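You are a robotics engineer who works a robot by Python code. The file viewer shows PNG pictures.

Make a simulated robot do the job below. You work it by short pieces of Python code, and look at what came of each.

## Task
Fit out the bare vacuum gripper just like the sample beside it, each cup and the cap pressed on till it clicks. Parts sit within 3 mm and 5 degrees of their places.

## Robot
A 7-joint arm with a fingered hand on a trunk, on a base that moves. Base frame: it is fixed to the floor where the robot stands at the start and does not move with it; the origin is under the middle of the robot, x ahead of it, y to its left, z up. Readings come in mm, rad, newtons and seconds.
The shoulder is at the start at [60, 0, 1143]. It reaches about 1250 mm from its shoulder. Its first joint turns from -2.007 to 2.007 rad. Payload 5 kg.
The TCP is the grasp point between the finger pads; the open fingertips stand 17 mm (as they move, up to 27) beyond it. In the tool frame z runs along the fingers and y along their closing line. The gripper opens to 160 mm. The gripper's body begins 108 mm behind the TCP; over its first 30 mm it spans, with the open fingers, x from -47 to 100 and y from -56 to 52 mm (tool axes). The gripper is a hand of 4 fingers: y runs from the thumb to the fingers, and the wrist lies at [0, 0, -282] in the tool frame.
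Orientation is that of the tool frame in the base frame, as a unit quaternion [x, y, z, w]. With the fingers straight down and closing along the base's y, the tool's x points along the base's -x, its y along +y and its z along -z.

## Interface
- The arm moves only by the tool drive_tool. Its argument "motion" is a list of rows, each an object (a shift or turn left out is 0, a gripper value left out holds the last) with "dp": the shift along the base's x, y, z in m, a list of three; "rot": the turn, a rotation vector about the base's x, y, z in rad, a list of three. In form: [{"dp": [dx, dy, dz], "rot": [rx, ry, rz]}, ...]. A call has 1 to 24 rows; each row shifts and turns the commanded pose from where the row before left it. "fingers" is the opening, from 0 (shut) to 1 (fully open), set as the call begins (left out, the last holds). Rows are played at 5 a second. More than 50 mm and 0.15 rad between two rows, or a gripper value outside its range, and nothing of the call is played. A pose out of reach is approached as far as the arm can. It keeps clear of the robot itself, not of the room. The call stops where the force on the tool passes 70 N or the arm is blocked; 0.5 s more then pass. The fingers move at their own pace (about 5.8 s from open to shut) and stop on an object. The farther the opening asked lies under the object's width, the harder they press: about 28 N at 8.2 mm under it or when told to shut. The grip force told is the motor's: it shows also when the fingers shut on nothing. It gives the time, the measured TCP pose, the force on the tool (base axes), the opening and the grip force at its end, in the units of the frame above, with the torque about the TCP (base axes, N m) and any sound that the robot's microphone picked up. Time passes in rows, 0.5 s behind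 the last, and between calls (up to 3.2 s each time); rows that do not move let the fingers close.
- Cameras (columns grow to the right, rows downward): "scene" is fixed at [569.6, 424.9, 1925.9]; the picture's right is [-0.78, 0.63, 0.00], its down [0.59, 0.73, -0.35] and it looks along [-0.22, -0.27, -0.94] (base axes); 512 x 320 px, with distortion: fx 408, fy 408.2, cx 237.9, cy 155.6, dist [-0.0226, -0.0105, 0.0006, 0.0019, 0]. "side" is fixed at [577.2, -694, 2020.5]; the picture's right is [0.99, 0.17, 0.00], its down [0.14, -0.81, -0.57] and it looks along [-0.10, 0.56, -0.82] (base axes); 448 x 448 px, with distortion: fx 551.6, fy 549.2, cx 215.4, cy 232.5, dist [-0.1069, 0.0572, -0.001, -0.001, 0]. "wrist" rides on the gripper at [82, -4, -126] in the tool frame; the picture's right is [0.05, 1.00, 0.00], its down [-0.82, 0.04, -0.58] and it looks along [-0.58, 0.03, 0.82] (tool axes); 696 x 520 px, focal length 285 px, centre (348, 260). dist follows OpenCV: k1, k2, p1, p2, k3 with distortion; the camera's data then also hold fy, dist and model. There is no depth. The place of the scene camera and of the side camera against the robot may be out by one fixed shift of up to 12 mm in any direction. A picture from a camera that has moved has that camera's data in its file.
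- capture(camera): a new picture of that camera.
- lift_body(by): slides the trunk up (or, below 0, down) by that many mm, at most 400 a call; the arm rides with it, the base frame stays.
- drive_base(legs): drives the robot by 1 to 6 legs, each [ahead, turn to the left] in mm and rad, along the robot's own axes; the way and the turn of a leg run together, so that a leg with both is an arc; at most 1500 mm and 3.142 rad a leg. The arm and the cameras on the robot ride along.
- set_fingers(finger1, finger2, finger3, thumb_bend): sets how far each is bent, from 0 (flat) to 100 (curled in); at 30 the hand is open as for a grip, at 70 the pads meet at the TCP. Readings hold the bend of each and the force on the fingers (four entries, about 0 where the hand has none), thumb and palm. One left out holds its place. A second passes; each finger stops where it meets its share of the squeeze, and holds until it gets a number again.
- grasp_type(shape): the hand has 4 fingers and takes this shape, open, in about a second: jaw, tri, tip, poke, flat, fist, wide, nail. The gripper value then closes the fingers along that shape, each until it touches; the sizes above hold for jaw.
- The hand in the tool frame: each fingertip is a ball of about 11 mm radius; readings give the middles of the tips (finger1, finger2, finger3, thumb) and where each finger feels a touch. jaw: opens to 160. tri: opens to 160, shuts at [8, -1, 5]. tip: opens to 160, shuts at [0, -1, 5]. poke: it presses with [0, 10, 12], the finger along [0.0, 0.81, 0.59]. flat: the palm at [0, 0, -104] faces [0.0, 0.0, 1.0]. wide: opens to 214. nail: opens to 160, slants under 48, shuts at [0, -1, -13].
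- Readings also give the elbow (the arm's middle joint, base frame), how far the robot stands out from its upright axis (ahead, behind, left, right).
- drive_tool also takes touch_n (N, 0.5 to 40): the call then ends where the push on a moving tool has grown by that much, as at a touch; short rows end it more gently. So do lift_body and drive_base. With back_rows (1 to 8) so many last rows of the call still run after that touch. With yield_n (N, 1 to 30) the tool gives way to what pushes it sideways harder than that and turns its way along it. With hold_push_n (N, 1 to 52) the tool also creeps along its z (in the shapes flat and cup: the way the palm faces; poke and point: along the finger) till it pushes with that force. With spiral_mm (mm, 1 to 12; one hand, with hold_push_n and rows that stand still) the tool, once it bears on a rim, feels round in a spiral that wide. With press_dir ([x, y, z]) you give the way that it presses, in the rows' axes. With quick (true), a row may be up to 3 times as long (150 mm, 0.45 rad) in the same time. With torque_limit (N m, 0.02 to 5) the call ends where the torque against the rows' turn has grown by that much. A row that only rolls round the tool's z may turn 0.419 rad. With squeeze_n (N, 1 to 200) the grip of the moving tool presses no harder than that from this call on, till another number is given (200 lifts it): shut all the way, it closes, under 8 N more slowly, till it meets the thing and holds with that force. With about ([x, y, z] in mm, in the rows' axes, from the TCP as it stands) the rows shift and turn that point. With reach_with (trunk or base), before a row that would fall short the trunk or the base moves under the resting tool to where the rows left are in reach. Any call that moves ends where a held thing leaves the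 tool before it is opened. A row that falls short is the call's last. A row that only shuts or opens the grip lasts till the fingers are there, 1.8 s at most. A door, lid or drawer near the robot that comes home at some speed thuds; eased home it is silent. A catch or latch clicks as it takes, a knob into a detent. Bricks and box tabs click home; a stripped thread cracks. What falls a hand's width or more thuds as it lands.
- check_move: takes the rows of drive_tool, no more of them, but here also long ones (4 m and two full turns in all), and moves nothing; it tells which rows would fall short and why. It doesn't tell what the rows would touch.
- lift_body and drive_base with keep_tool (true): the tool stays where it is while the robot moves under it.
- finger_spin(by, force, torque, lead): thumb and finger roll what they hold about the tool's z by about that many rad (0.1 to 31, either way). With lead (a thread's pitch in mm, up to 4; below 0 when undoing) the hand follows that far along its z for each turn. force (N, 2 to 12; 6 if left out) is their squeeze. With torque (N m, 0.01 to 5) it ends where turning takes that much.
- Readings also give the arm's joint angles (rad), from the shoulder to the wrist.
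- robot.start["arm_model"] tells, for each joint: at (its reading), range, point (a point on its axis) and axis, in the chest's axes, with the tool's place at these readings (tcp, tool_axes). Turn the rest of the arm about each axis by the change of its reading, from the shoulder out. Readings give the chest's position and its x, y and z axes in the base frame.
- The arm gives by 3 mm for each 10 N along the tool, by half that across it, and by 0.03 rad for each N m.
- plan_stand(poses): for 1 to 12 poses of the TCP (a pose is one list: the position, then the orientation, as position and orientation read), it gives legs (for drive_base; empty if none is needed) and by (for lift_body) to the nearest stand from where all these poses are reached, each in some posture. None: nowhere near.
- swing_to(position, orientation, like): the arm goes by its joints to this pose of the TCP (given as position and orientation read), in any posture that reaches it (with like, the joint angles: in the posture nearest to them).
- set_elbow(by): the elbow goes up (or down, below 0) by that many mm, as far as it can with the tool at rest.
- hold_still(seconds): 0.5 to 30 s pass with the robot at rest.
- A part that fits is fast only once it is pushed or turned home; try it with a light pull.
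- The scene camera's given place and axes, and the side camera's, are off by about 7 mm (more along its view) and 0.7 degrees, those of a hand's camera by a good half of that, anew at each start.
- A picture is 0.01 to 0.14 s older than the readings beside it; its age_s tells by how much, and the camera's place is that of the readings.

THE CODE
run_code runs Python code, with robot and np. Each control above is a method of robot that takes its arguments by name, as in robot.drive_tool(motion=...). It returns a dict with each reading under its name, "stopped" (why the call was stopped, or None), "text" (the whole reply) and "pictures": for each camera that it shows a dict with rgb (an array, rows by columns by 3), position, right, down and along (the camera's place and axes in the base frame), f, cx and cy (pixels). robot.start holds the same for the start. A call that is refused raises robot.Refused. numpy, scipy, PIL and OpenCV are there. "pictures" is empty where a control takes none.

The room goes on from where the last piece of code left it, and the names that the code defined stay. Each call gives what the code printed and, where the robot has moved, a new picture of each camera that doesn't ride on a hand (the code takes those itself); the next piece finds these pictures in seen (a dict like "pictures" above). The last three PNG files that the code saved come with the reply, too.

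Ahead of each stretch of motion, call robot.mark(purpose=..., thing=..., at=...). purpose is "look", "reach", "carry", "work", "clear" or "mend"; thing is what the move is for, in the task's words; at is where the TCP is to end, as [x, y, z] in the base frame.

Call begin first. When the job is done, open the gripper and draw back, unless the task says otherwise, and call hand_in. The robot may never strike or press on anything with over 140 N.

Request:
begin()

```text
The code runs in /workdir/runs/start0.
time_s: 0.0
position: [311.8, 591.4, 1176.2]
orientation: [0.0, 1.0, 0.0, 0.001]
wrist_force: [-0.4, 0.8, 0.1]
ft_torque: [0.01, 0.02, -0.02]
grip_width: 160.0
grasp_force: 0.2
shape: jaw
bend: [30.0, 30.0, 30.0, 30.0]
finger forces: [0.0, 0.1, 0.1, 0.0, 0.0, 0.0]
fingertips: [[30.4, 89.8, 6.9], [0.4, 90.0, 7.4], [-29.5, 89.2, 6.8], [0.8, -91.8, 4.0]]
joint angles: [-0.761, 0.367, 0.527, 1.648, -0.197, 1.18, -0.236]
elbow: [202.2, 164.0, 1595.7]
trunk travel left (down, up): [-498.0, 492.0]
robot x, y, heading: [1.8, -5.3, -0.001]
stands out: [365.0, 310.0, 694.0, 350.0]
chest position: [-0.8, 0.8, 1142.7]
chest axes: [[1.0, 0.0, 0.0], [0.0, 1.0, -0.0003], [0.0, 0.0003, 1.0]]
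at 0 s; pictures: scene, side
```

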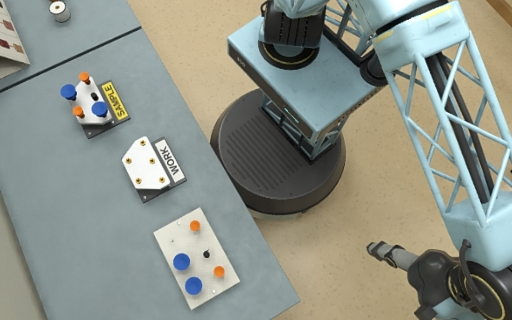

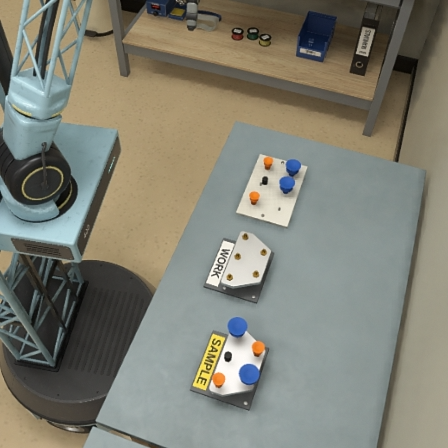

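```python
from PIL import Image
import cv2
print(robot.start.keys())
for k,v in robot.start['pictures'].items():
    print(k, {a:(b if a!='rgb' else b.shape) for a,b in v.items()})
print(robot.start['arm_model'])
def crop(rgb,box,s,name):
    im=Image.fromarray(rgb).crop(box); im=im.resize((int(im.width*s),int(im.height*s)),Image.LANCZOS); im.save(name)
P0=robot.start['pictures']
crop(P0['scene']['rgb'],(40,55,260,320),4.5,'a.png')
crop(P0['side']['rgb'],(170,135,330,425),4.5,'b.png')
w=robot.capture(camera='wrist')
print(w['text'])
print({a:(b if a!='rgb' else b.shape) for a,b in w['pictures']['wrist'].items()})
Image.fromarray(w['pictures']['wrist']['rgb']).save('c.png')
```

```text
dict_keys(['stopped', 'text', 'time_s', 'position', 'orientation', 'wrist_force', 'ft_torque', 'grip_width', 'grasp_force', 'shape', 'bend', 'finger forces', 'fingertips', 'joint angles', 'elbow', 'trunk travel left (down, up)', 'robot x, y, heading', 'stands out', 'chest position', 'chest axes', 'pictures', 'arm_model'])
scene {'position': array([ 569.6,  424.9, 1925.9]), 'right': array([-0.7782,  0.628 ,  0.    ]), 'down': array([ 0.5888,  0.7297, -0.3475]), 'along': array([-0.2182, -0.2704, -0.9377]), 'f': 408.0, 'cx': 237.9, 'cy': 155.6, 'fy': 408.2, 'dist': array([-0.0226, -0.0105,  0.0006,  0.0019,  0.    ]), 'model': 'radial', 'age_s': 0.082, 'rgb': (320, 512, 3)}
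wrist {'position': array([ 230.5,  588.3, 1303. ]), 'right': array([-4.980e-02,  9.988e-01,  1.000e-04]), 'down': array([0.8157, 0.0406, 0.5771]), 'along': array([ 0.5764,  0.0288, -0.8167]), 'f': 284.6, 'cx': 348.0, 'cy': 260.0, 'age_s': 0.026, 'rgb': (520, 696, 3)}
side {'position': array([ 577.2, -694. , 2020.5]), 'right': array([0.9851, 0.1718, 0.    ]), 'down': array([ 0.1415, -0.811 , -0.5677]), 'along': array([-0.0976,  0.5593, -0.8232]), 'f': 551.6, 'cx': 215.4, 'cy': 232.5, 'fy': 549.2, 'dist': array([-0.1069,  0.0572, -0.001 , -0.001 ,  0.    ]), 'model': 'radial', 'age_s': 0.032, 'rgb': (448, 448, 3)}
{'at': [-0.76166, 0.36704, 0.52691, 1.64724, -0.19652, 1.18019, -0.23614], 'range': [[-1.95477, 1.95477], [-0.31416, 2.70526], [-2.56563, 2.56563], [0.03491, 2.56563], [-2.86234, 2.86234], [-2.00713, 2.00713], [-3.00197, 3.00197]], 'point': [[60.0, -0.3, -99.9], [60.0, -0.3, 0.1], [98.9, 36.7, 139.9], [199.8, 163.0, 452.7], [243.7, 309.3, 435.7], [311.5, 591.0, 316.5], [311.5, 591.0, 246.5]], 'axis': [[0.0, 0.0003, -1.0], [-0.6902, 0.7237, 0.0002], [0.2597, 0.2475, 0.9334], [-0.9362, 0.3016, 0.1805], [0.2163, 0.8992, -0.3804], [-0.9723, 0.2338, -0.0001], [0.0002, 0.0002, -1.0]], 'slides': [False, False, False, False, False, False, False], 'tcp': [311.5, 591.1, 34.8], 'tool_axes': [[-1.0, -0.0002, -0.0002], [-0.0002, 1.0, 0.0002], [0.0002, 0.0002, -1.0]]}
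taken
{'position': array([ 230.5,  588.3, 1303. ]), 'right': array([-4.980e-02,  9.988e-01,  1.000e-04]), 'down': array([0.8157, 0.0406, 0.5771]), 'along': array([ 0.5764,  0.0288, -0.8167]), 'f': 284.6, 'cx': 348.0, 'cy': 260.0, 'age_s': 0.026, 'rgb': (520, 696, 3)}
at 0 s; pictures: a.png, b.png, c.png
```

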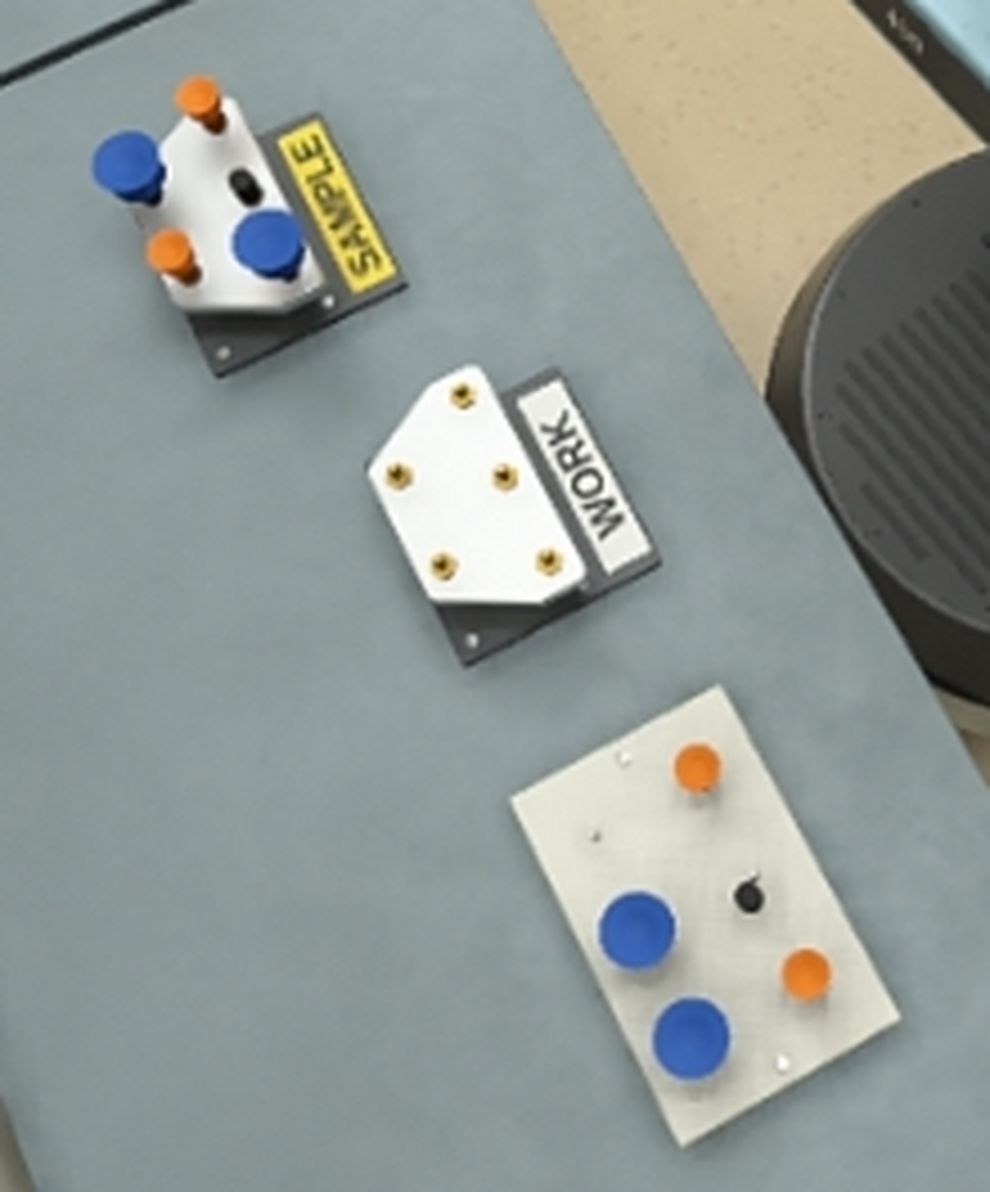

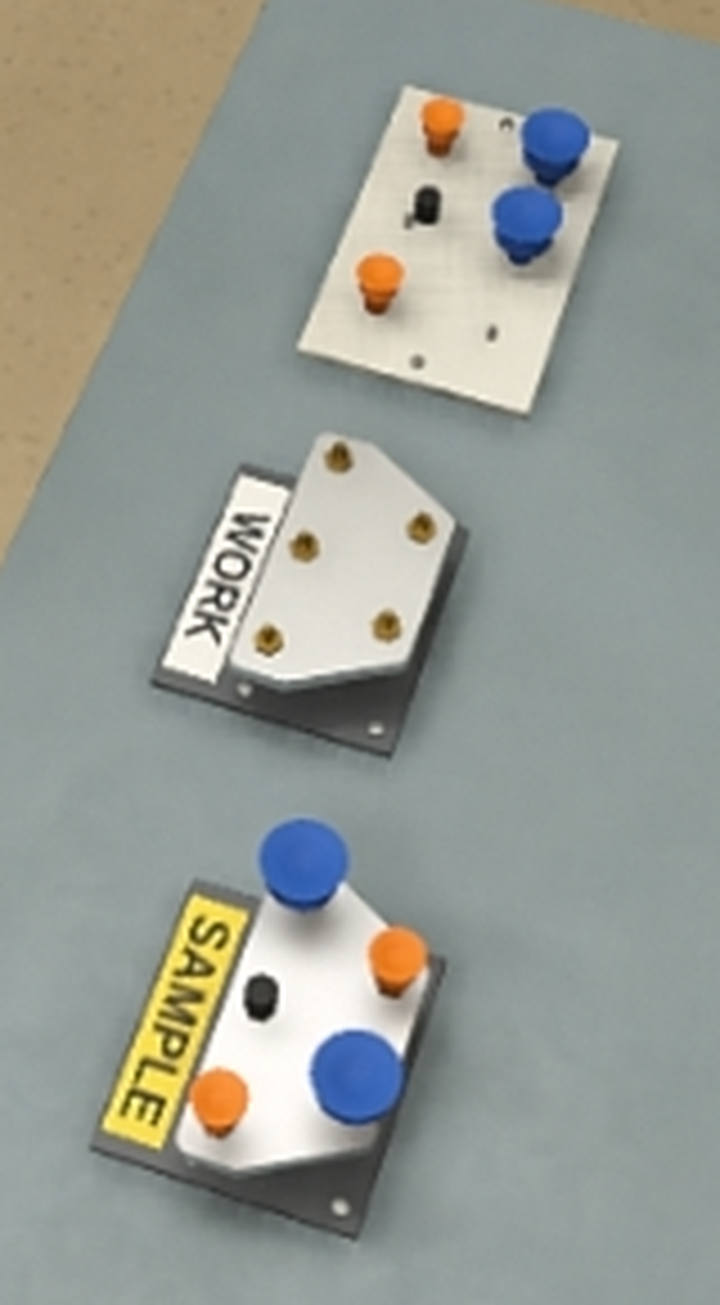

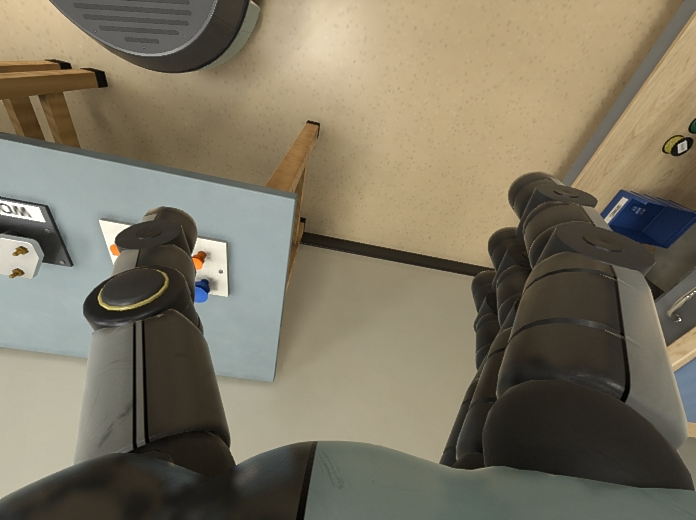

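```python
def K(c):
    return np.array([[c['f'],0,c['cx']],[0,c.get('fy',c['f']),c['cy']],[0,0,1.]])
def Rm(c):
    M=np.array([c['right'],c['down'],c['along']],float)
    u,s,vt=np.linalg.svd(M); return u@vt
def ray(c,uv):
    d=np.array(c.get('dist',np.zeros(5)),float)
    p=cv2.undistortPoints(np.array([[uv]],float),K(c),d)[0,0]
    v=Rm(c).T@np.array([p[0],p[1],1.]); return np.array(c['position'],float),v/np.linalg.norm(v)
def proj(c,X):
    X=np.atleast_2d(np.array(X,float)); Y=(X-c['position'])@Rm(c).T
    d=np.array(c.get('dist',np.zeros(5)),float)
    return cv2.projectPoints(Y,np.zeros(3),np.zeros(3),K(c),d)[0].reshape(-1,2)
def tri(obs):
    A=np.zeros((3,3));b=np.zeros(3);rs=[]
    for c,uv in obs:
        o,v=ray(c,uv);M=np.eye(3)-np.outer(v,v);A+=M;b+=M@o;rs.append((o,M))
    X=np.linalg.solve(A,b);return X,[np.linalg.norm(M@(X-o)) for o,M in rs]
def onz(c,uv,z):
    o,v=ray(c,uv);return o+v*(z-o[2])/v[2]
A=lambda x,y:(40+x/4.5-.5,55+y/4.5-.5)
B=lambda x,y:(170+x/4.5-.5,135+y/4.5-.5)
pts={'w_A':(A(548,561),B(340,452)),'w_B':(A(441,565),B(423,521)),'w_C':(A(397,474),B(387,620)),'w_D':(A(460,394),B(269,634)),'w_E':(A(504,475),B(305,541)),
's_A':(A(268,240),B(303,860)),'s_B':(A(169,251),B(398,955)),'s_C':(A(128,163),B(356,1076)),'s_D':(A(198,96),B(219,1097)),'s_E':(A(242,182),B(261,990)),
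't_o1':(A(697,767),B(380,272)),'t_o2':(A(806,974),B(442,115)),'t_b1':(A(637,930),B(527,210)),'t_b2':(A(691,1038),B(555,135)),'t_cap':(A(749,897),B(428,196)),
'tray1':(A(720,685),B(299,348)),'tray2':(A(511,798),B(529,412)),'tray3':(A(683,1146),B(619,142)),'tray4':(A(900,1018),B(406,87)),
'wb1':(A(557,369),B(152,682)),'wb2':(A(661,563),B(243,465)),'wb3':(A(467,666),B(469,528)),
'sb1':(A(319,112),B(91,1146)),'sb2':(A(408,286),B(196,880)),'sb3':(A(219,377),B(447,960)),
'pin':(A(596,835),B(492,330)),'scr1':(A(624,758),B(417,361)),'scr2':(A(783,1062),B(507,124)),
'tablecorner':((299,301),(236,122.5))}
np.set_printoptions(precision=1,suppress=True)
T={}
for k,(a,b) in pts.items():
    X,r=tri([(P0['scene'],a),(P0['side'],b)]);T[k]=X;print(k,X,np.array(r))
```

```text
w_A [524.2  60.2 917.9] [5.7 5.7]
w_B [573.7  23.7 918.4] [5.6 5.6]
w_C [562.8 -39.2 917.2] [5.5 5.5]
w_D [504.8 -58.  917.2] [6.1 6.1]
w_E [514.1   0.9 917.6] [5.6 5.6]
s_A [ 541.5 -196.3  950.7] [5. 5.]
s_B [ 591.8 -232.8  942.6] [4.9 4.9]
s_C [ 580.7 -296.5  948.3] [4.6 4.6]
s_D [ 522.  -314.6  942.2] [5.2 5.2]
s_E [ 531.8 -255.   928.2] [5.4 5.4]
t_o1 [527.9 204.3 896.3] [5.6 5.6]
t_o2 [549.2 331.7 896.8] [5.9 5.9]
t_b1 [606.9 257.2 906.9] [5.5 5.5]
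t_b2 [617.8 320.1 905.4] [5.5 5.5]
t_cap [548.2 277.9 883. ] [5.9 5.9]
tray1 [487.1 166.7 862.6] [5.5 5.5]
tray2 [622.8 144.2 863.1] [4.4 4.4]
tray3 [657.9 358.2 865. ] [4.5 4.5]
tray4 [522.9 380.1 865.1] [5.7 5.7]
wb1 [443.6 -62.9 855.8] [6.1 6.1]
wb2 [468.6  82.7 858. ] [6. 6.]
wb3 [598.2  62.1 859.1] [4.8 4.8]
sb1 [ 460.8 -318.5  853.8] [5.4 5.4]
sb2 [ 485.9 -172.   854.3] [5.2 5.2]
sb3 [ 616.4 -193.9  855.1] [4.1 4.1]
pin [596.  193.8 870.2] [5. 5.]
scr1 [556.5 167.  865.9] [5.9 5.9]
scr2 [588.3 358.  867.8] [5.1 5.1]
tablecorner [436.5 510.4 847.9] [6.5 6.5]
at 0 s; pictures: none, as the robot has not moved
```

```python
from scipy.spatial.transform import Rotation as Ro
state={'r':robot.start}
shots=[]
def Ryaw(deg): return Ro.from_euler('z',deg,degrees=True)*Ro.from_quat([0,1,0,0])
cmd={'p':np.array(robot.start['position'],float),'R':Ro.from_quat(robot.start['orientation'])}
def show(r,keys=('stopped','time_s','position','orientation','wrist_force','ft_torque','grip_width','grasp_force','finger forces','fingertips')):
    for k in keys:
        if k in r: print(' ',k,r[k])
def rows_to(p,R=None,n=None,vmax=40.):
    p=np.array(p,float); d=p-cmd['p']; R=R or cmd['R']; rv=(R*cmd['R'].inv()).as_rotvec()
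    if n is None: n=int(max(2,np.ceil(1.5*np.linalg.norm(d)/vmax),np.ceil(1.5*np.linalg.norm(rv)/0.12)))
    t=np.linspace(0,1,n+1); s=np.diff(3*t**2-2*t**3)
    return [{'dp':(d*k/1000).tolist(),'rot':(rv*k).tolist()} for k in s]
def go(p,R=None,n=None,vmax=40.,**kw):
    r=robot.drive_tool(motion=rows_to(p,R,n,vmax),**kw); state['r']=r
    if r['stopped'] or any(k in kw for k in('hold_push_n','yield_n')):
        cmd['p']=np.array(r['position'],float)
    else: cmd['p']=np.array(p,float)
    if R is not None: cmd['R']=R
    return r
def snap(name='w.png',s=1.5):
    c=robot.capture(camera='wrist')['pictures']['wrist']; c=dict(c); r=state['r']
    c['tcp']=np.array(r['position'],float); c['q']=np.array(r['orientation'],float); c['tips']=np.array(r['fingertips'],float)
    shots.append(c)
    if name: crop(c['rgb'],(0,0,696,520),s,name)
    print('shot',len(shots)-1); return c
R0=Ryaw(28)
print(robot.check_move(motion=rows_to([505,345,1010],R0))['text'])
robot.mark(purpose='reach',thing='orange cup',at=[549,332,892])
r=robot.grasp_type(shape='tip'); print(r['text'])
r=go([505,345,1010],R0,fingers=0.32); print(r['text'])
c=snap()
```

```text
every row is in reach
fingertips at the last pose, as now bent (base frame): [[436.0, 410.0, 1004.0], [462.0, 424.0, 1004.0], [489.0, 439.0, 1004.0], [548.0, 264.0, 1007.0]]
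time_s: 0.9
position: [311.8, 591.5, 1176.2]
orientation: [0.0, 1.0, 0.0, 0.001]
wrist_force: [0.2, 1.0, -0.5]
ft_torque: [0.0, -0.02, 0.0]
grip_width: 160.0
grasp_force: 0.1
shape: tip
bend: [6.0, 30.0, 6.0, 25.0]
finger forces: [0.1, 0.0, 0.0, 0.1, 0.0, 0.0]
fingertips: [[30.5, 118.0, -8.9], [0.4, 90.0, 7.4], [-30.0, 117.9, -9.4], [-0.4, -92.8, 4.0]]
joint angles: [-0.761, 0.367, 0.527, 1.648, -0.197, 1.18, -0.236]
elbow: [202.2, 164.0, 1595.7]
trunk travel left (down, up): [-498.0, 492.0]
robot x, y, heading: [1.8, -5.3, -0.001]
stands out: [365.0, 310.0, 725.0, 350.0]
chest position: [-0.8, 0.8, 1142.7]
chest axes: [[1.0, 0.0, 0.0], [0.0, 1.0, -0.0003], [0.0, 0.0003, 1.0]]
time_s: 4.2
position: [504.1, 344.8, 1009.9]
orientation: [-0.239, 0.971, 0.0, -0.003]
wrist_force: [0.8, -0.1, 0.1]
ft_torque: [0.0, 0.01, 0.01]
grip_width: 52.0
grasp_force: 0.0
shape: tip
bend: [1.0, 57.0, 1.0, 57.0]
finger forces: [0.0, 0.0, 0.0, 0.1, 0.1, 0.0]
fingertips: [[29.8, 123.6, -14.1], [0.7, 36.1, 5.7], [-30.4, 124.4, -14.5], [0.3, -38.3, 3.6]]
joint angles: [-0.253, 0.393, 0.489, 2.023, -0.255, 0.789, -1.164]
elbow: [273.6, 75.1, 1590.0]
joints allow a turn about the tool's z of: [5.411, -2.618]
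trunk travel left (down, up): [-498.0, 492.0]
robot x, y, heading: [1.8, -5.3, -0.001]
stands out: [573.0, 310.0, 487.0, 350.0]
chest position: [-0.6, 0.7, 1142.7]
chest axes: [[1.0, 0.0, -0.0001], [0.0, 1.0, -0.0002], [0.0001, 0.0002, 1.0]]
shot 0
at 4 s; pictures: scene, side, w.png
```

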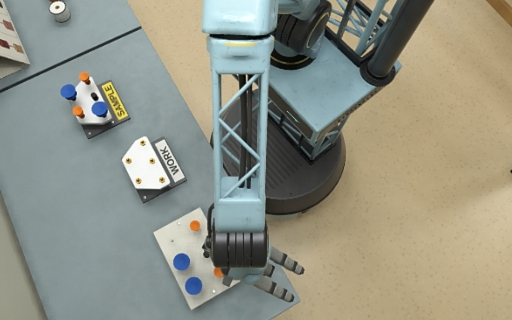

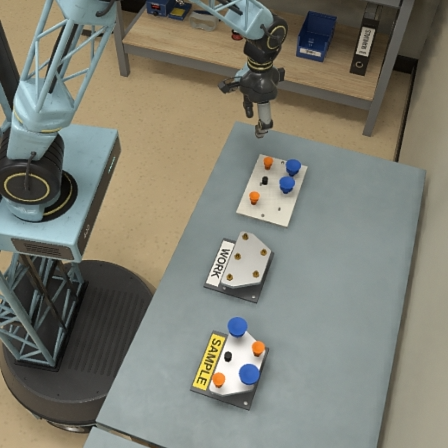

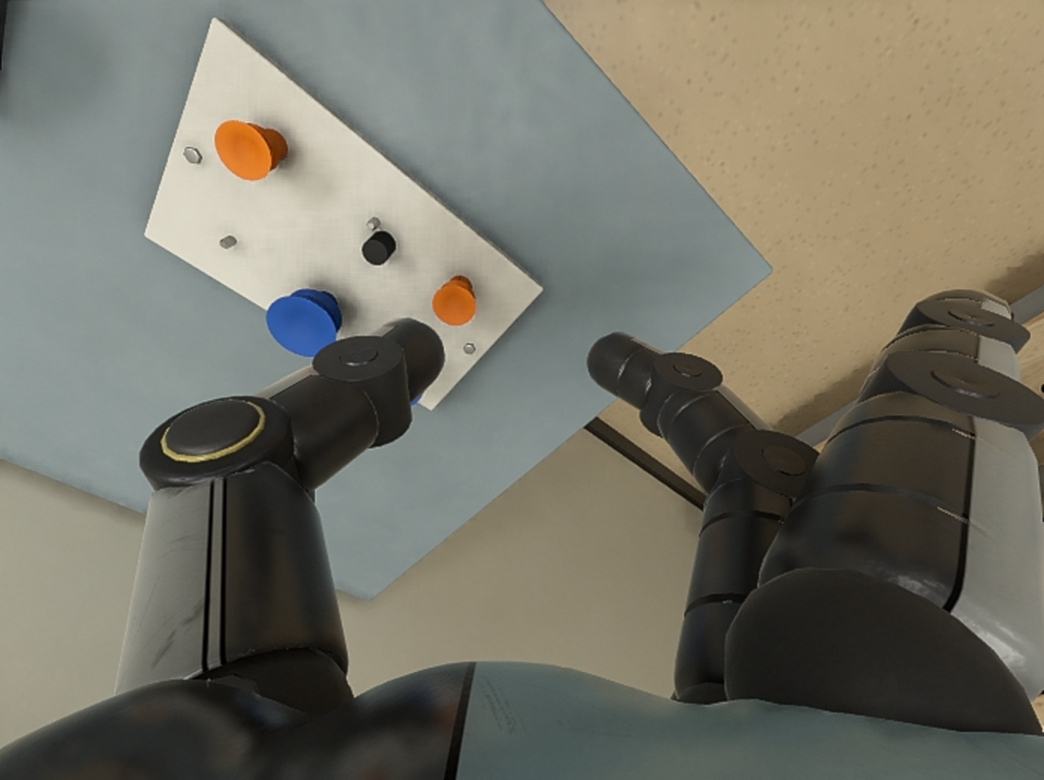

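```python
c=shots[0]
crop(c['rgb'],(120,60,340,250),5,'a.png')
for k in ['t_o1','t_o2','t_b1','t_cap','tray1','tray2','tray3','tray4','pin','scr1','scr2','tablecorner']:
    print(k,proj(c,T[k])[0]*1.5)
Rt=Ro.from_quat(c['q'])
for t in c['tips']: print(proj(c,c['tcp']+Rt.apply(t))[0]*1.5)
crop(seen['side']['rgb'],(200,10,320,150),6,'b.png')
print(Rt.inv().apply(c['position']-c['tcp']))
```

```text
t_o1 [255.8 161.9]
t_o2 [466.  315.7]
t_b1 [311.3 340.5]
t_cap [388.4 262.2]
tray1 [227.8  28.2]
tray2 [153.1 245.6]
tray3 [440.1 419.7]
tray4 [553.  298.3]
pin [237.5 252.7]
scr1 [204.3 165.8]
scr2 [478.9 357.9]
tablecorner [776.7 277.8]
[952.3 329.5]
[621.8 364.8]
[852.5 475.7]
[413.8 359.3]
[  80.5   -3.8 -125.7]
at 4 s; pictures: a.png, b.png
```

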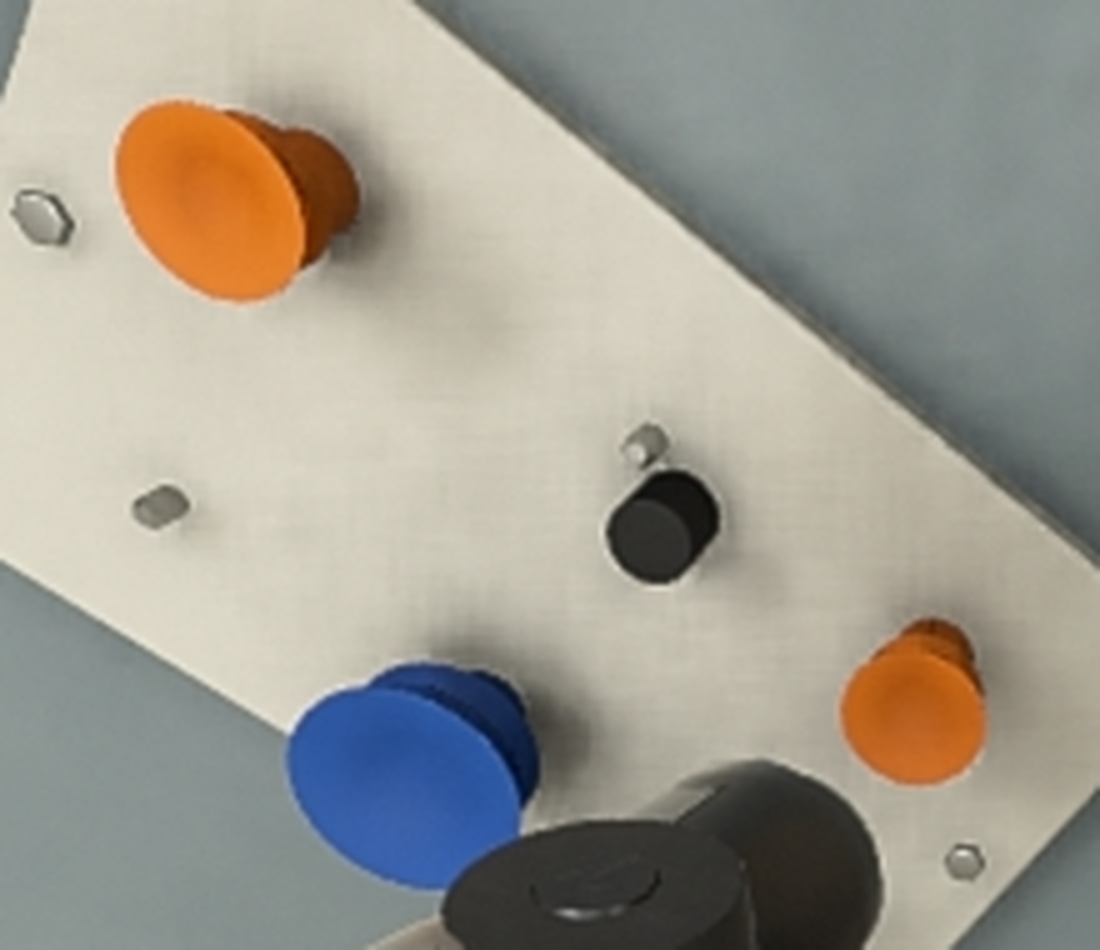

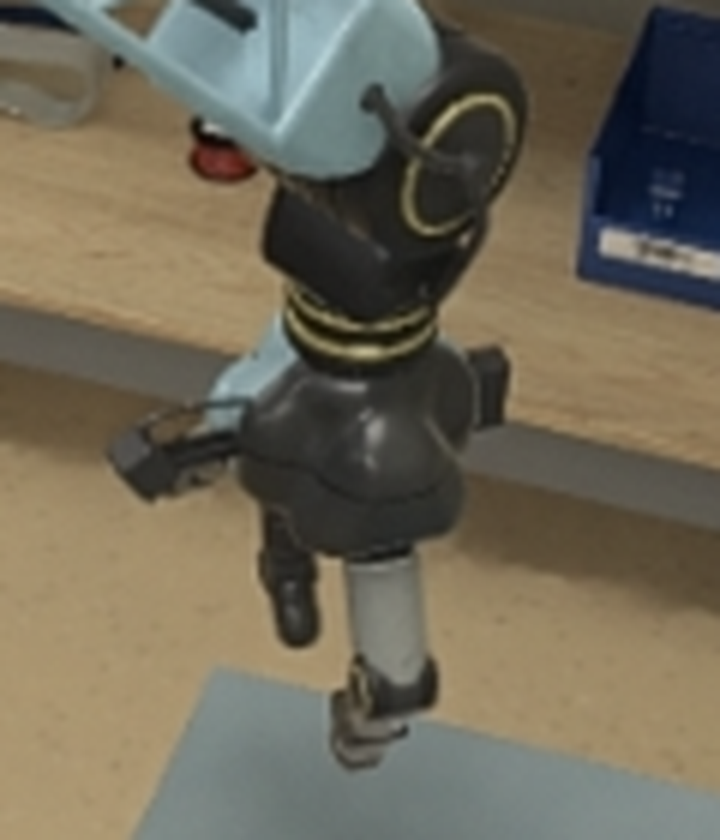

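```python
C=lambda x,y:(120+x/5-.5,60+y/5-.5)
e=onz(shots[0],C(913,717),896);print(e)
r=go([e[0],e[1],940],R0,fingers=0.28); show(r)
c=snap()
print(robot.capture(camera='wrist').keys())
```

```text
[546.9 321.8 896. ]
  stopped None
  time_s 5.5
  position [547.5, 321.4, 941.3]
  orientation [-0.239, 0.971, -0.001, -0.003]
  wrist_force [0.3, -0.7, 0.4]
  ft_torque [0.01, 0.01, 0.0]
  grip_width 44.1
  grasp_force 0.1
  finger forces [0.1, 0.1, 0.0, 0.0, 0.1, 0.0]
  fingertips [[29.9, 119.4, -10.2], [0.1, 31.8, 5.6], [-29.8, 119.6, -10.5], [0.0, -35.5, 4.7]]
shot 1
dict_keys(['stopped', 'text', 'taken', 'pictures'])
at 6 s; pictures: scene, side, w.png
```

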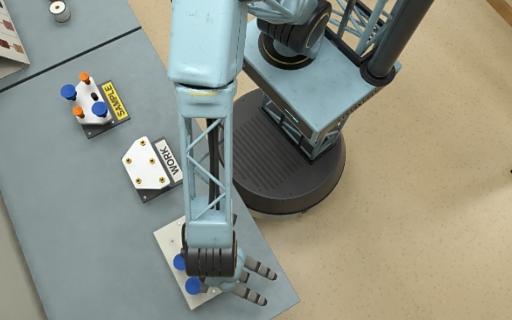

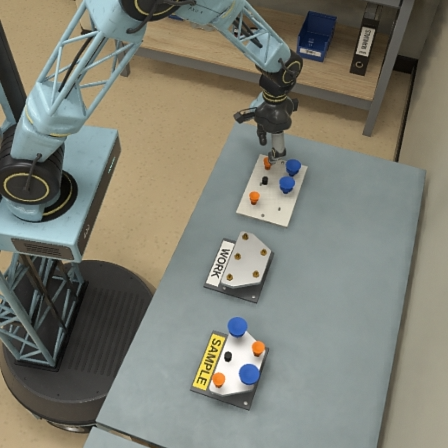

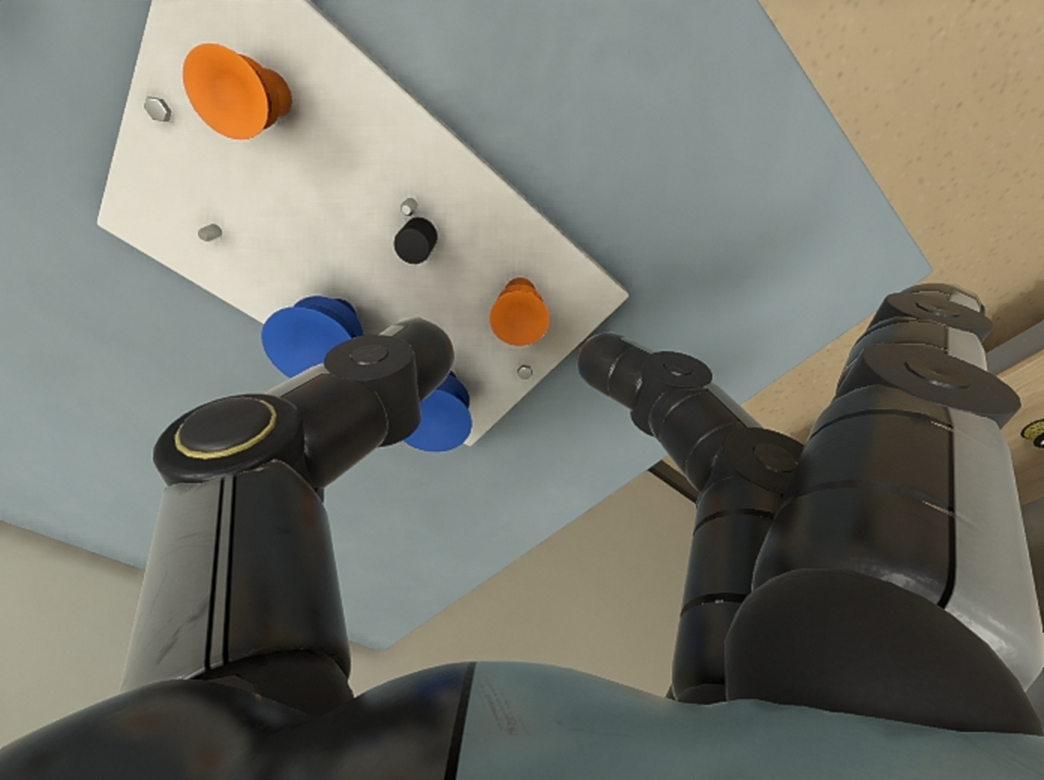

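```python
from scipy.optimize import least_squares
from scipy.ndimage import map_coordinates
c=shots[1]
D=lambda x,y:(x/1.5-.5,y/1.5-.5)
m={'t_o1':((243,150),(226,91)),'t_o2':((454,305),(519,317)),'t_cap':((375,252),(413,246)),'tray2':((144,235),(97,223)),'tray3':((433,411),(470,446)),'tray4':((542,289),(629,295)),'pin':((225,244),(206,234)),'pin2':((371,226),(406,209)),'scr1':((191,155),(156,108)),'scr2':((469,349),(525,372)),'tablecorner':((773,270),(934,271))}
for k,(a,b) in m.items():
    X,rr=tri([(shots[0],D(*a)),(shots[1],D(*b))]);print(k,X,np.array(rr),X-T.get(k,X))
def overlay(c,box,s,curves,name,pts=()):
    im=Image.fromarray(c['rgb']).crop(box); im=np.array(im.resize((int(im.width*s),int(im.height*s)),Image.BICUBIC))
    for cu in curves:
        q=((np.array(cu)+.5-box[:2])*s-.5)
        for p in q: cv2.circle(im,(int(round(p[0])),int(round(p[1]))),1,(0,255,0),-1)
    for p in pts:
        p=((np.array(p)+.5-box[:2])*s-.5); cv2.drawMarker(im,(int(round(p[0])),int(round(p[1]))),(255,0,255),cv2.MARKER_CROSS,10,1)
    Image.fromarray(im).save(name)
def sphere_outline(c,X,rad,n=60):
    v=X-c['position'];d=np.linalg.norm(v);v=v/d
    a=np.cross(c['down'],v);a/=np.linalg.norm(a);b=np.cross(v,a)
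    t=np.linspace(0,2*np.pi,n,endpoint=False);rr=rad*np.sqrt(1-rad**2/d**2)
    return proj(c,X-v*rad**2/d+rr*(np.outer(np.cos(t),a)+np.outer(np.sin(t),b)))
Rt=Ro.from_quat(c['q'])
print(Rt.inv().apply(c['position']-c['tcp']))
overlay(c,(230,130,450,290),5,[sphere_outline(c,c['tcp']+Rt.apply(t),11) for t in c['tips'][[1,3]]],'a.png')
crop(c['rgb'],(100,10,220,110),8,'b.png')
```

```text
t_o1 [536.1 184.7 869. ] [0.6 0.6] [  8.2 -19.6 -27.2]
t_o2 [552.9 323.  885. ] [1. 1.] [  3.7  -8.7 -11.8]
t_cap [555.2 266.5 864.6] [1.2 1.2] [  7.1 -11.4 -18.4]
tray2 [624.7 133.4 855.3] [1.2 1.2] [  1.9 -10.7  -7.8]
tray3 [664.3 350.6 851.9] [1.3 1.3] [  6.4  -7.6 -13.1]
tray4 [524.4 371.9 857.5] [1.1 1.1] [ 1.5 -8.2 -7.6]
pin [606.1 177.2 851.8] [1. 1.] [ 10.1 -16.6 -18.4]
pin2 [548.3 255.5 845.1] [0.7 0.7] [0. 0. 0.]
scr1 [566.5 144.8 839.8] [0.8 0.8] [ 10.  -22.2 -26.1]
scr2 [590.6 349.2 860. ] [1.1 1.1] [ 2.4 -8.8 -7.7]
tablecorner [435.1 502.3 850.3] [1.4 1.4] [-1.5 -8.1  2.4]
[  79.4   -4.  -125.4]
at 6 s; pictures: a.png, b.png
```

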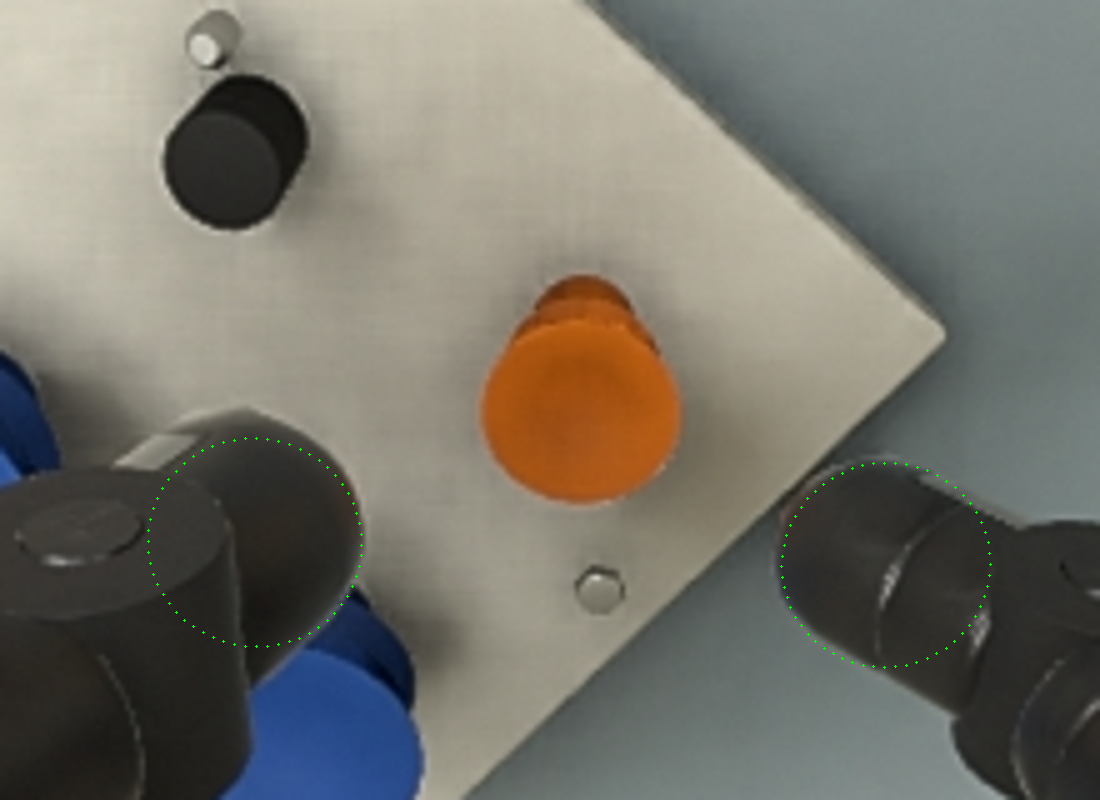

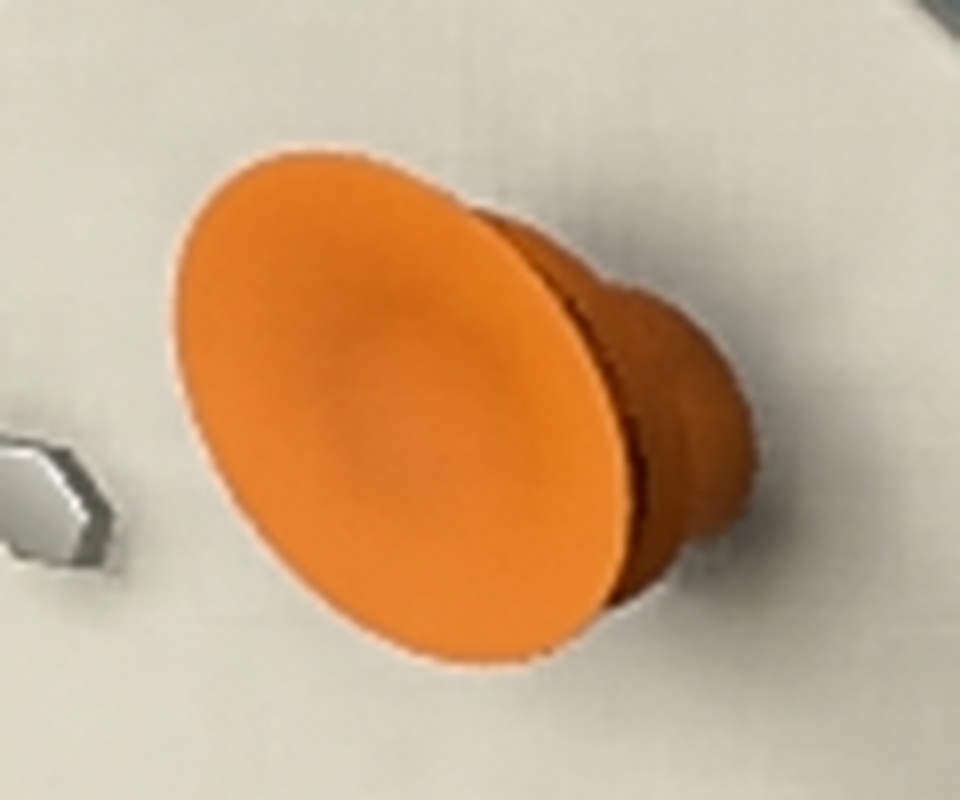

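```python
np.set_printoptions(precision=4,suppress=True)
for s_ in [P0['wrist']]+shots: print(s_['position'],s_['right'],s_['down'],s_['along'],s_['age_s'])
for i in range(3):
    w=robot.capture(camera='wrist')['pictures']['wrist']
    print(w['position'],w['right'],w['down'],w['along'],w['age_s'])
    g0=cv2.cvtColor(shots[1]['rgb'],cv2.COLOR_RGB2GRAY).astype(np.float32)[0:200,60:420];g1=cv2.cvtColor(w['rgb'],cv2.COLOR_RGB2GRAY).astype(np.float32)[0:200,60:420]
    print(cv2.phaseCorrelate(g0,g1))
Rs=Ro.from_quat(robot.start['orientation'])
print(Rs.inv().apply(P0['wrist']['position']-robot.start['position']), Rm(P0['wrist'])@Rs.as_matrix())
for s_ in shots: print(Rm(s_)@Ro.from_quat(s_['q']).as_matrix(), Rm(s_)@R0.as_matrix())
print(state['r']['orientation'],R0.as_quat())
```

```text
[ 230.5  588.3 1303. ] [-0.0498  0.9988  0.0001] [0.8157 0.0406 0.5771] [ 0.5764  0.0288 -0.8167] 0.026
[ 435.3  304.2 1136.1] [-0.5095  0.8604 -0.0009] [0.705  0.4181 0.573 ] [ 0.4934  0.2913 -0.8196] 0.029
[ 479.7  281.4 1067.2] [-0.5094  0.8606  0.0006] [0.7062 0.4176 0.5717] [ 0.4918  0.2916 -0.8204] 0.03
[ 479.7  281.4 1067.2] [-0.5094  0.8606  0.0006] [0.7062 0.4176 0.5717] [ 0.4918  0.2916 -0.8204] 0.03
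((-0.004969988060935293, 0.0009976551082218066), 0.9932245933744642)
[ 479.7  281.4 1067.2] [-0.5094  0.8606  0.0006] [0.7062 0.4176 0.5717] [ 0.4918  0.2916 -0.8204] 0.03
((-0.006472053005325051, 0.0013967652986366375), 0.991625242392222)
[ 479.7  281.4 1067.2] [-0.5094  0.8606  0.0006] [0.7062 0.4176 0.5717] [ 0.4918  0.2916 -0.8204] 0.03
((-0.009031927195536582, 0.007776547149745738), 0.9928531123797099)
[  81.0462   -3.1    -126.9623] [[ 0.0498  0.9988 -0.0002]
 [-0.8168  0.0406 -0.5755]
 [-0.5747  0.0288  0.8178]]
[[ 0.0519  0.9986  0.0026]
 [-0.8151  0.0439 -0.5777]
 [-0.577   0.0278  0.8163]] [[ 0.0459  0.9989  0.0009]
 [-0.8187  0.0382 -0.573 ]
 [-0.5724  0.0256  0.8196]]
[[ 0.0517  0.9987 -0.0008]
 [-0.8157  0.0418 -0.5769]
 [-0.5761  0.0305  0.8168]] [[ 0.0457  0.999  -0.0006]
 [-0.8196  0.0372 -0.5717]
 [-0.5711  0.0266  0.8204]]
[-0.239, 0.971, -0.001, -0.003] [-0.2419  0.9703  0.      0.    ]
at 6 s; pictures: none, as the robot has not moved
```

```python
np.set_printoptions(precision=1,suppress=True)
def edge_pts(c,P,N,feat,w=3.0):
    # P: nx2 pixel points, N normals; finds the strongest drop of feat along N
    ts=np.arange(-w,w+.01,.1);out=[];st=[]
    for p,n in zip(P,N):
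        q=p+np.outer(ts,n);v=map_coordinates(feat,[q[:,1],q[:,0]],order=3,prefilter=False,mode='nearest')
        g=-np.gradient(v,ts);i=np.argmax(g);out.append(q[i]);st.append(g[i] if 0<i<len(ts)-1 else 0)
    return np.array(out),np.array(st)
def gray(c): return c['rgb'].astype(float)@[.299,.587,.114]
def line_fit(c,a,b,inside,f0=.05,f1=.95,w=2.5,sign=1):
    a=np.array(a);b=np.array(b);d=(b-a)/np.linalg.norm(b-a);n=np.array([d[1],-d[0]])
    if n@(np.array(inside)-a)>0:n=-n
    P=a+np.outer(np.linspace(f0,f1,40),b-a);Q,s=edge_pts(c,P,[n]*40,sign*gray(c),w)
    Q=Q[s>0.4*np.median(s)]
    l=cv2.fitLine(Q.astype(np.float32),cv2.DIST_L1,0,.001,.001).ravel();return l[2:].astype(float),l[:2].astype(float)
def isect(l1,l2):
    t=np.linalg.solve(np.array([l1[1],-l2[1]]).T,l2[0]-l1[0]);return l1[0]+t[0]*l1[1]
obs=[] # (camname, pointname, uv, sigma)
cams={'scene':P0['scene'],'side':P0['side'],'w':P0['wrist'],'w0':shots[0],'w1':shots[1]}
for k,(a,b) in pts.items():
    if not k.startswith('tray'):
        sg=1.0 if k in('tablecorner','pin') else .45
        obs+= [('scene',k,a,sg),('side',k,b,sg)]
for i,cn in enumerate(['scene','side']):
    cs=[np.array(pts['tray%d'%j][i]) for j in (1,2,3,4)];ins=np.mean(cs,0)
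    L=[line_fit(cams[cn],cs[j],cs[(j+1)%4],ins,w=1.5) for j in range(4)]
    for j in range(4):
        p=isect(L[j-1],L[j]);print(cn,j+1,p,p-cs[j]);obs.append((cn,'tray%d'%(j+1),p,.35))
for k,(a,b) in m.items():
    sg=1.5 if k in('tablecorner','pin','t_o1') else .6
    obs+=[('w0',k,D(*a),sg),('w1',k,D(*b),sg)]
obs+=[('w0','tray1',D(214,17),.6),('w0','t_b1',D(303,323),1.),('w','tray1',(98.5,219),.8),('w','tray4',(227,241),.8),('w','tray3',(227.5,296),.8),('w','scr2',(219.5,270),.8),('w','tablecorner',(296,194),1.5),('w','wb2',(47,205),1.),('w','wb3',(73,266),1.)]
def adj(c,d,t):
    c=dict(c);R=Ro.from_rotvec(d).as_matrix()@Rm(c);c['position']=c['position']+Rm(c).T@t;c['right'],c['down'],c['along']=R;return c
def bundle(obs,cams,T0,extra=None):
    names=sorted({o[1] for o in obs});cn=list(cams)
    def unpack(x):
        X={n:x[3*i:3*i+3] for i,n in enumerate(names)};o=3*len(names)
        mount=x[o:o+6];sh=x[o+6:o+9];o+=9;cc={};pri=[mount[:3]/.005,mount[3:]/2.5,sh/6]
        for i,n in enumerate(cn):
            e=x[o+6*i:o+6*i+6]
            if n[0]=='w':
                cc[n]=adj(cams[n],e[:3]+mount[:3],e[3:]+mount[3:]);pri+=[e[:3]/.002,e[3:]/.5]
            else:
                cc[n]=adj(cams[n],e[:3],e[3:]);cc[n]['position']=cc[n]['position']+sh;pri+=[e[:3]/.008,e[3:]/np.array([4,4,7])]
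        return X,cc,mount,pri
    def res(x):
        X,cc,mount,pri=unpack(x);r=list(pri)
        for n in cn:
            oo=[o for o in obs if o[0]==n]
            if oo:r.append(((proj(cc[n],[X[o[1]] for o in oo])-np.array([o[2] for o in oo]))/np.array([[o[3]] for o in oo])).ravel())
        if extra:r+=extra(X,cc,mount)
        return np.concatenate(r)
    x0=np.concatenate([T0[n] for n in names]+[np.zeros(9+6*len(cn))])
    s=least_squares(res,x0,loss='soft_l1',f_scale=1.5,x_scale='jac')
    X,cc,mount,_=unpack(s.x);sd=np.sqrt(np.diag(np.linalg.inv(s.jac.T@s.jac)))
    print('cost',s.cost,len(s.fun)-len(x0),'mount',mount[:3]*1000,mount[3:],sd[3*len(names)+3:3*len(names)+6])
    return X,cc,mount,{n:sd[3*i:3*i+3] for i,n in enumerate(names)}
toolcam={'position':np.array([81.3,-3.7,-126.]),'right':np.array([.0511,.9987,.0005]),'down':np.array([-.8159,.0421,-.5767]),'along':np.array([-.5759,.029,.817]),'f':284.6,'cx':348.,'cy':260.}
def extra(X,cc,mount):
    z=np.array([X['tray%d'%j][2] for j in(1,2,3,4)]);zz=np.array([X['w_'+j][2] for j in 'ABCDE'])
    tc=adj(toolcam,mount[:3],mount[3:])
    return [(z-z.mean())/.2,(zz-zz.mean())/.2,np.array([X['t_o1'][2]-X['t_o2'][2],X['t_b1'][2]-X['t_b2'][2],X['scr1'][2]-X['scr2'][2]])/.2,
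       (proj(tc,[0,31.8,5.6])[0]-[230+881/5-.5,130+564/5-.5])/1.2]
T['pin2']=np.array([538,268,870.])
X1,cc,mount,sd=bundle(obs,cams,T,extra)
for k in X1:print(k,X1[k],sd[k])
```

```text
scene 1 [199.5 206.6] [ 0.  -0.1]
scene 2 [152.6 232.1] [-0.4  0.2]
scene 3 [190.7 309.6] [-0.5  0.4]
scene 4 [239.7 281. ] [0.2 0.2]
side 1 [235.6 211.9] [-0.3  0. ]
side 2 [286.7 226.4] [-0.3  0.4]
side 3 [307.1 166.1] [0. 0.]
side 4 [259.6 153.4] [-0.2 -0.4]
cost 25.70877378641927 102 mount [9.8 5.9 7.7] [1.3 0.3 1.2] [0.9 0.9 2.5]
pin [601.9 184.3 865.5] [2.  1.9 3.4]
pin2 [545.1 259.1 863.3] [3.2 1.8 8.7]
s_A [ 546.8 -207.2  948.5] [2.5 2.8 3.5]
s_B [ 597.4 -243.8  940.7] [2.7 2.9 3.7]
s_C [ 586.3 -307.5  947. ] [2.9 3.1 3.9]
s_D [ 527.4 -325.6  941. ] [2.9 3.2 4. ]
s_E [ 537.2 -266.   926.4] [2.7 3.  3.8]
sb1 [ 466.4 -329.6  852.1] [3.  3.3 4.4]
sb2 [ 491.4 -182.8  851.3] [2.5 2.7 3.9]
sb3 [ 622.4 -204.9  852.3] [2.7 2.8 4. ]
scr1 [561.8 157.2 860.4] [1.6 1.7 2.6]
scr2 [593.5 350.3 860.4] [1.5 1.5 2.6]
t_b1 [611.6 248.6 897.2] [1.7 1.6 2.9]
t_b2 [623.2 312.2 897.2] [1.7 1.7 2.9]
t_cap [553.5 268.9 876.6] [1.4 1.4 2.9]
t_o1 [532.7 195.1 889. ] [1.5 1.6 2.6]
t_o2 [553.9 323.6 888.9] [1.4 1.4 2.6]
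tablecorner [437.3 506.1 844.2] [1.6 2.2 3.2]
tray1 [491.7 157.3 856.3] [1.5 1.6 2.6]
tray2 [628.8 134.2 856.3] [1.7 1.7 2.6]
tray3 [664.8 350.8 856.3] [1.7 1.6 2.6]
tray4 [527.4 373.4 856.3] [1.3 1.5 2.6]
w_A [529.3  50.1 913.4] [1.9 2.1 2.9]
w_B [579.   13.6 913.4] [2.  2.1 2.9]
w_C [568.1 -49.7 913.4] [2.1 2.3 2.9]
w_D [509.9 -68.6 913.4] [2.2 2.4 2.9]
w_E [519.2  -9.4 913.4] [2.  2.2 2.9]
wb1 [448.7 -73.5 851.8] [2.2 2.4 3.7]
wb2 [473.4  73.1 851.4] [1.9 2.  3.2]
wb3 [604.1  52.5 853.4] [2.  2.  3.3]
at 6 s; pictures: none, as the robot has not moved
```

```python
def circ(c,x,y,z,rad,n=48):
    t=np.linspace(0,2*np.pi,n,endpoint=False);return proj(c,np.c_[x+rad*np.cos(t),y+rad*np.sin(t),np.full(n,z)])
def feat_of(c,kind):
    f=c['rgb'].astype(float)
    if kind=='o':return (f[...,0]-f[...,2])
    if kind=='b':return (f[...,2]-f[...,0])
    return -gray(c)
def fit_rim(c,X,rad,kind,w=3,fixr=False,mask=None):
    x=np.array([X[0],X[1],X[2],rad],float);F=feat_of(c,kind)
    for it in range(4):
        P=circ(c,*x,n=90);tg=np.roll(P,-1,0)-np.roll(P,1,0);N=np.c_[tg[:,1],-tg[:,0]];N/=np.linalg.norm(N,axis=1)[:,None]
        if np.mean(np.sum(N*(P-P.mean(0)),1))<0:N=-N
        Q,s=edge_pts(c,P,N,F,w if it<2 else 1.5);ok=s>.5*np.median(s)
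        if mask is not None: ok&=mask(Q)
        rs=[ray(c,q) for q in Q[ok]];V=np.array([v for o,v in rs]);o=rs[0][0]
        def res(y):
            z,rr=(y[2],rad) if fixr else (X[2],y[2])
            W=o+V*((z-o[2])/V[:,2])[:,None];return np.hypot(W[:,0]-y[0],W[:,1]-y[1])-rr
        so=least_squares(res,x[[0,1,2 if fixr else 3]],loss='cauchy',f_scale=.2);x[[0,1,2 if fixr else 3]]=so.x
    return x,np.median(np.abs(so.fun))
np.set_printoptions(precision=2,suppress=True)
for cn in('w0','w1'):
    for k,rad,kd in(('t_o1',13,'o'),('t_o2',13,'o'),('t_b1',21,'b')):
        print(cn,k,fit_rim(cc[cn],X1[k],rad,kd))
ims=[]
for cn,k,kd,box,prof in(('w1','t_o1','o',(110,15,210,115),[(0,13),(-12,10.5),(-32.6,7)]),('w1','t_o2','o',(316,175,376,235),[(0,13),(-12,10.5),(-32.6,7)]),('w0','t_b1','b',(170,180,235,245),[(0,21),(-15,17),(-41,7)]),('w0','t_o1','o',(135,70,200,135),[(0,13),(-12,10.5),(-32.6,7)])):
    x,_=fit_rim(cc[cn],X1[k],prof[0][1],kd)
    overlay(cc[cn],box,520/(box[2]-box[0]),[circ(cc[cn],x[0],x[1],x[2]+h,rr) for h,rr in prof],'t.png');ims.append(np.array(Image.open('t.png').resize((520,520))))
Image.fromarray(np.vstack([np.hstack(ims[:2]),np.hstack(ims[2:])])).save('a.png')
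av=np.mean([robot.capture(camera='side')['pictures']['side']['rgb'] for i in range(6)],0).astype(np.uint8)
crop(av,(240,150,310,215),14,'b.png')
crop(P0['wrist']['rgb'],(0,220,230,320),5,'c.png')
```

```text
w0 t_o1 (array([533.13, 195.46, 888.96,  13.47]), np.float64(0.0865203587790706))
w0 t_o2 (array([554.47, 324.07, 888.94,  13.37]), np.float64(0.09178030626326716))
w0 t_b1 (array([613.03, 248.41, 897.23,  21.04]), np.float64(0.10135377517847743))
w1 t_o1 (array([533.63, 195.18, 888.96,  13.55]), np.float64(0.056149248554682174))
w1 t_o2 (array([554.89, 324.2 , 888.94,  13.51]), np.float64(0.053013028435231035))
w1 t_b1 (array([613.62, 248.37, 897.23,  21.16]), np.float64(0.06562376562717276))
at 6 s; pictures: a.png, b.png, c.png
```

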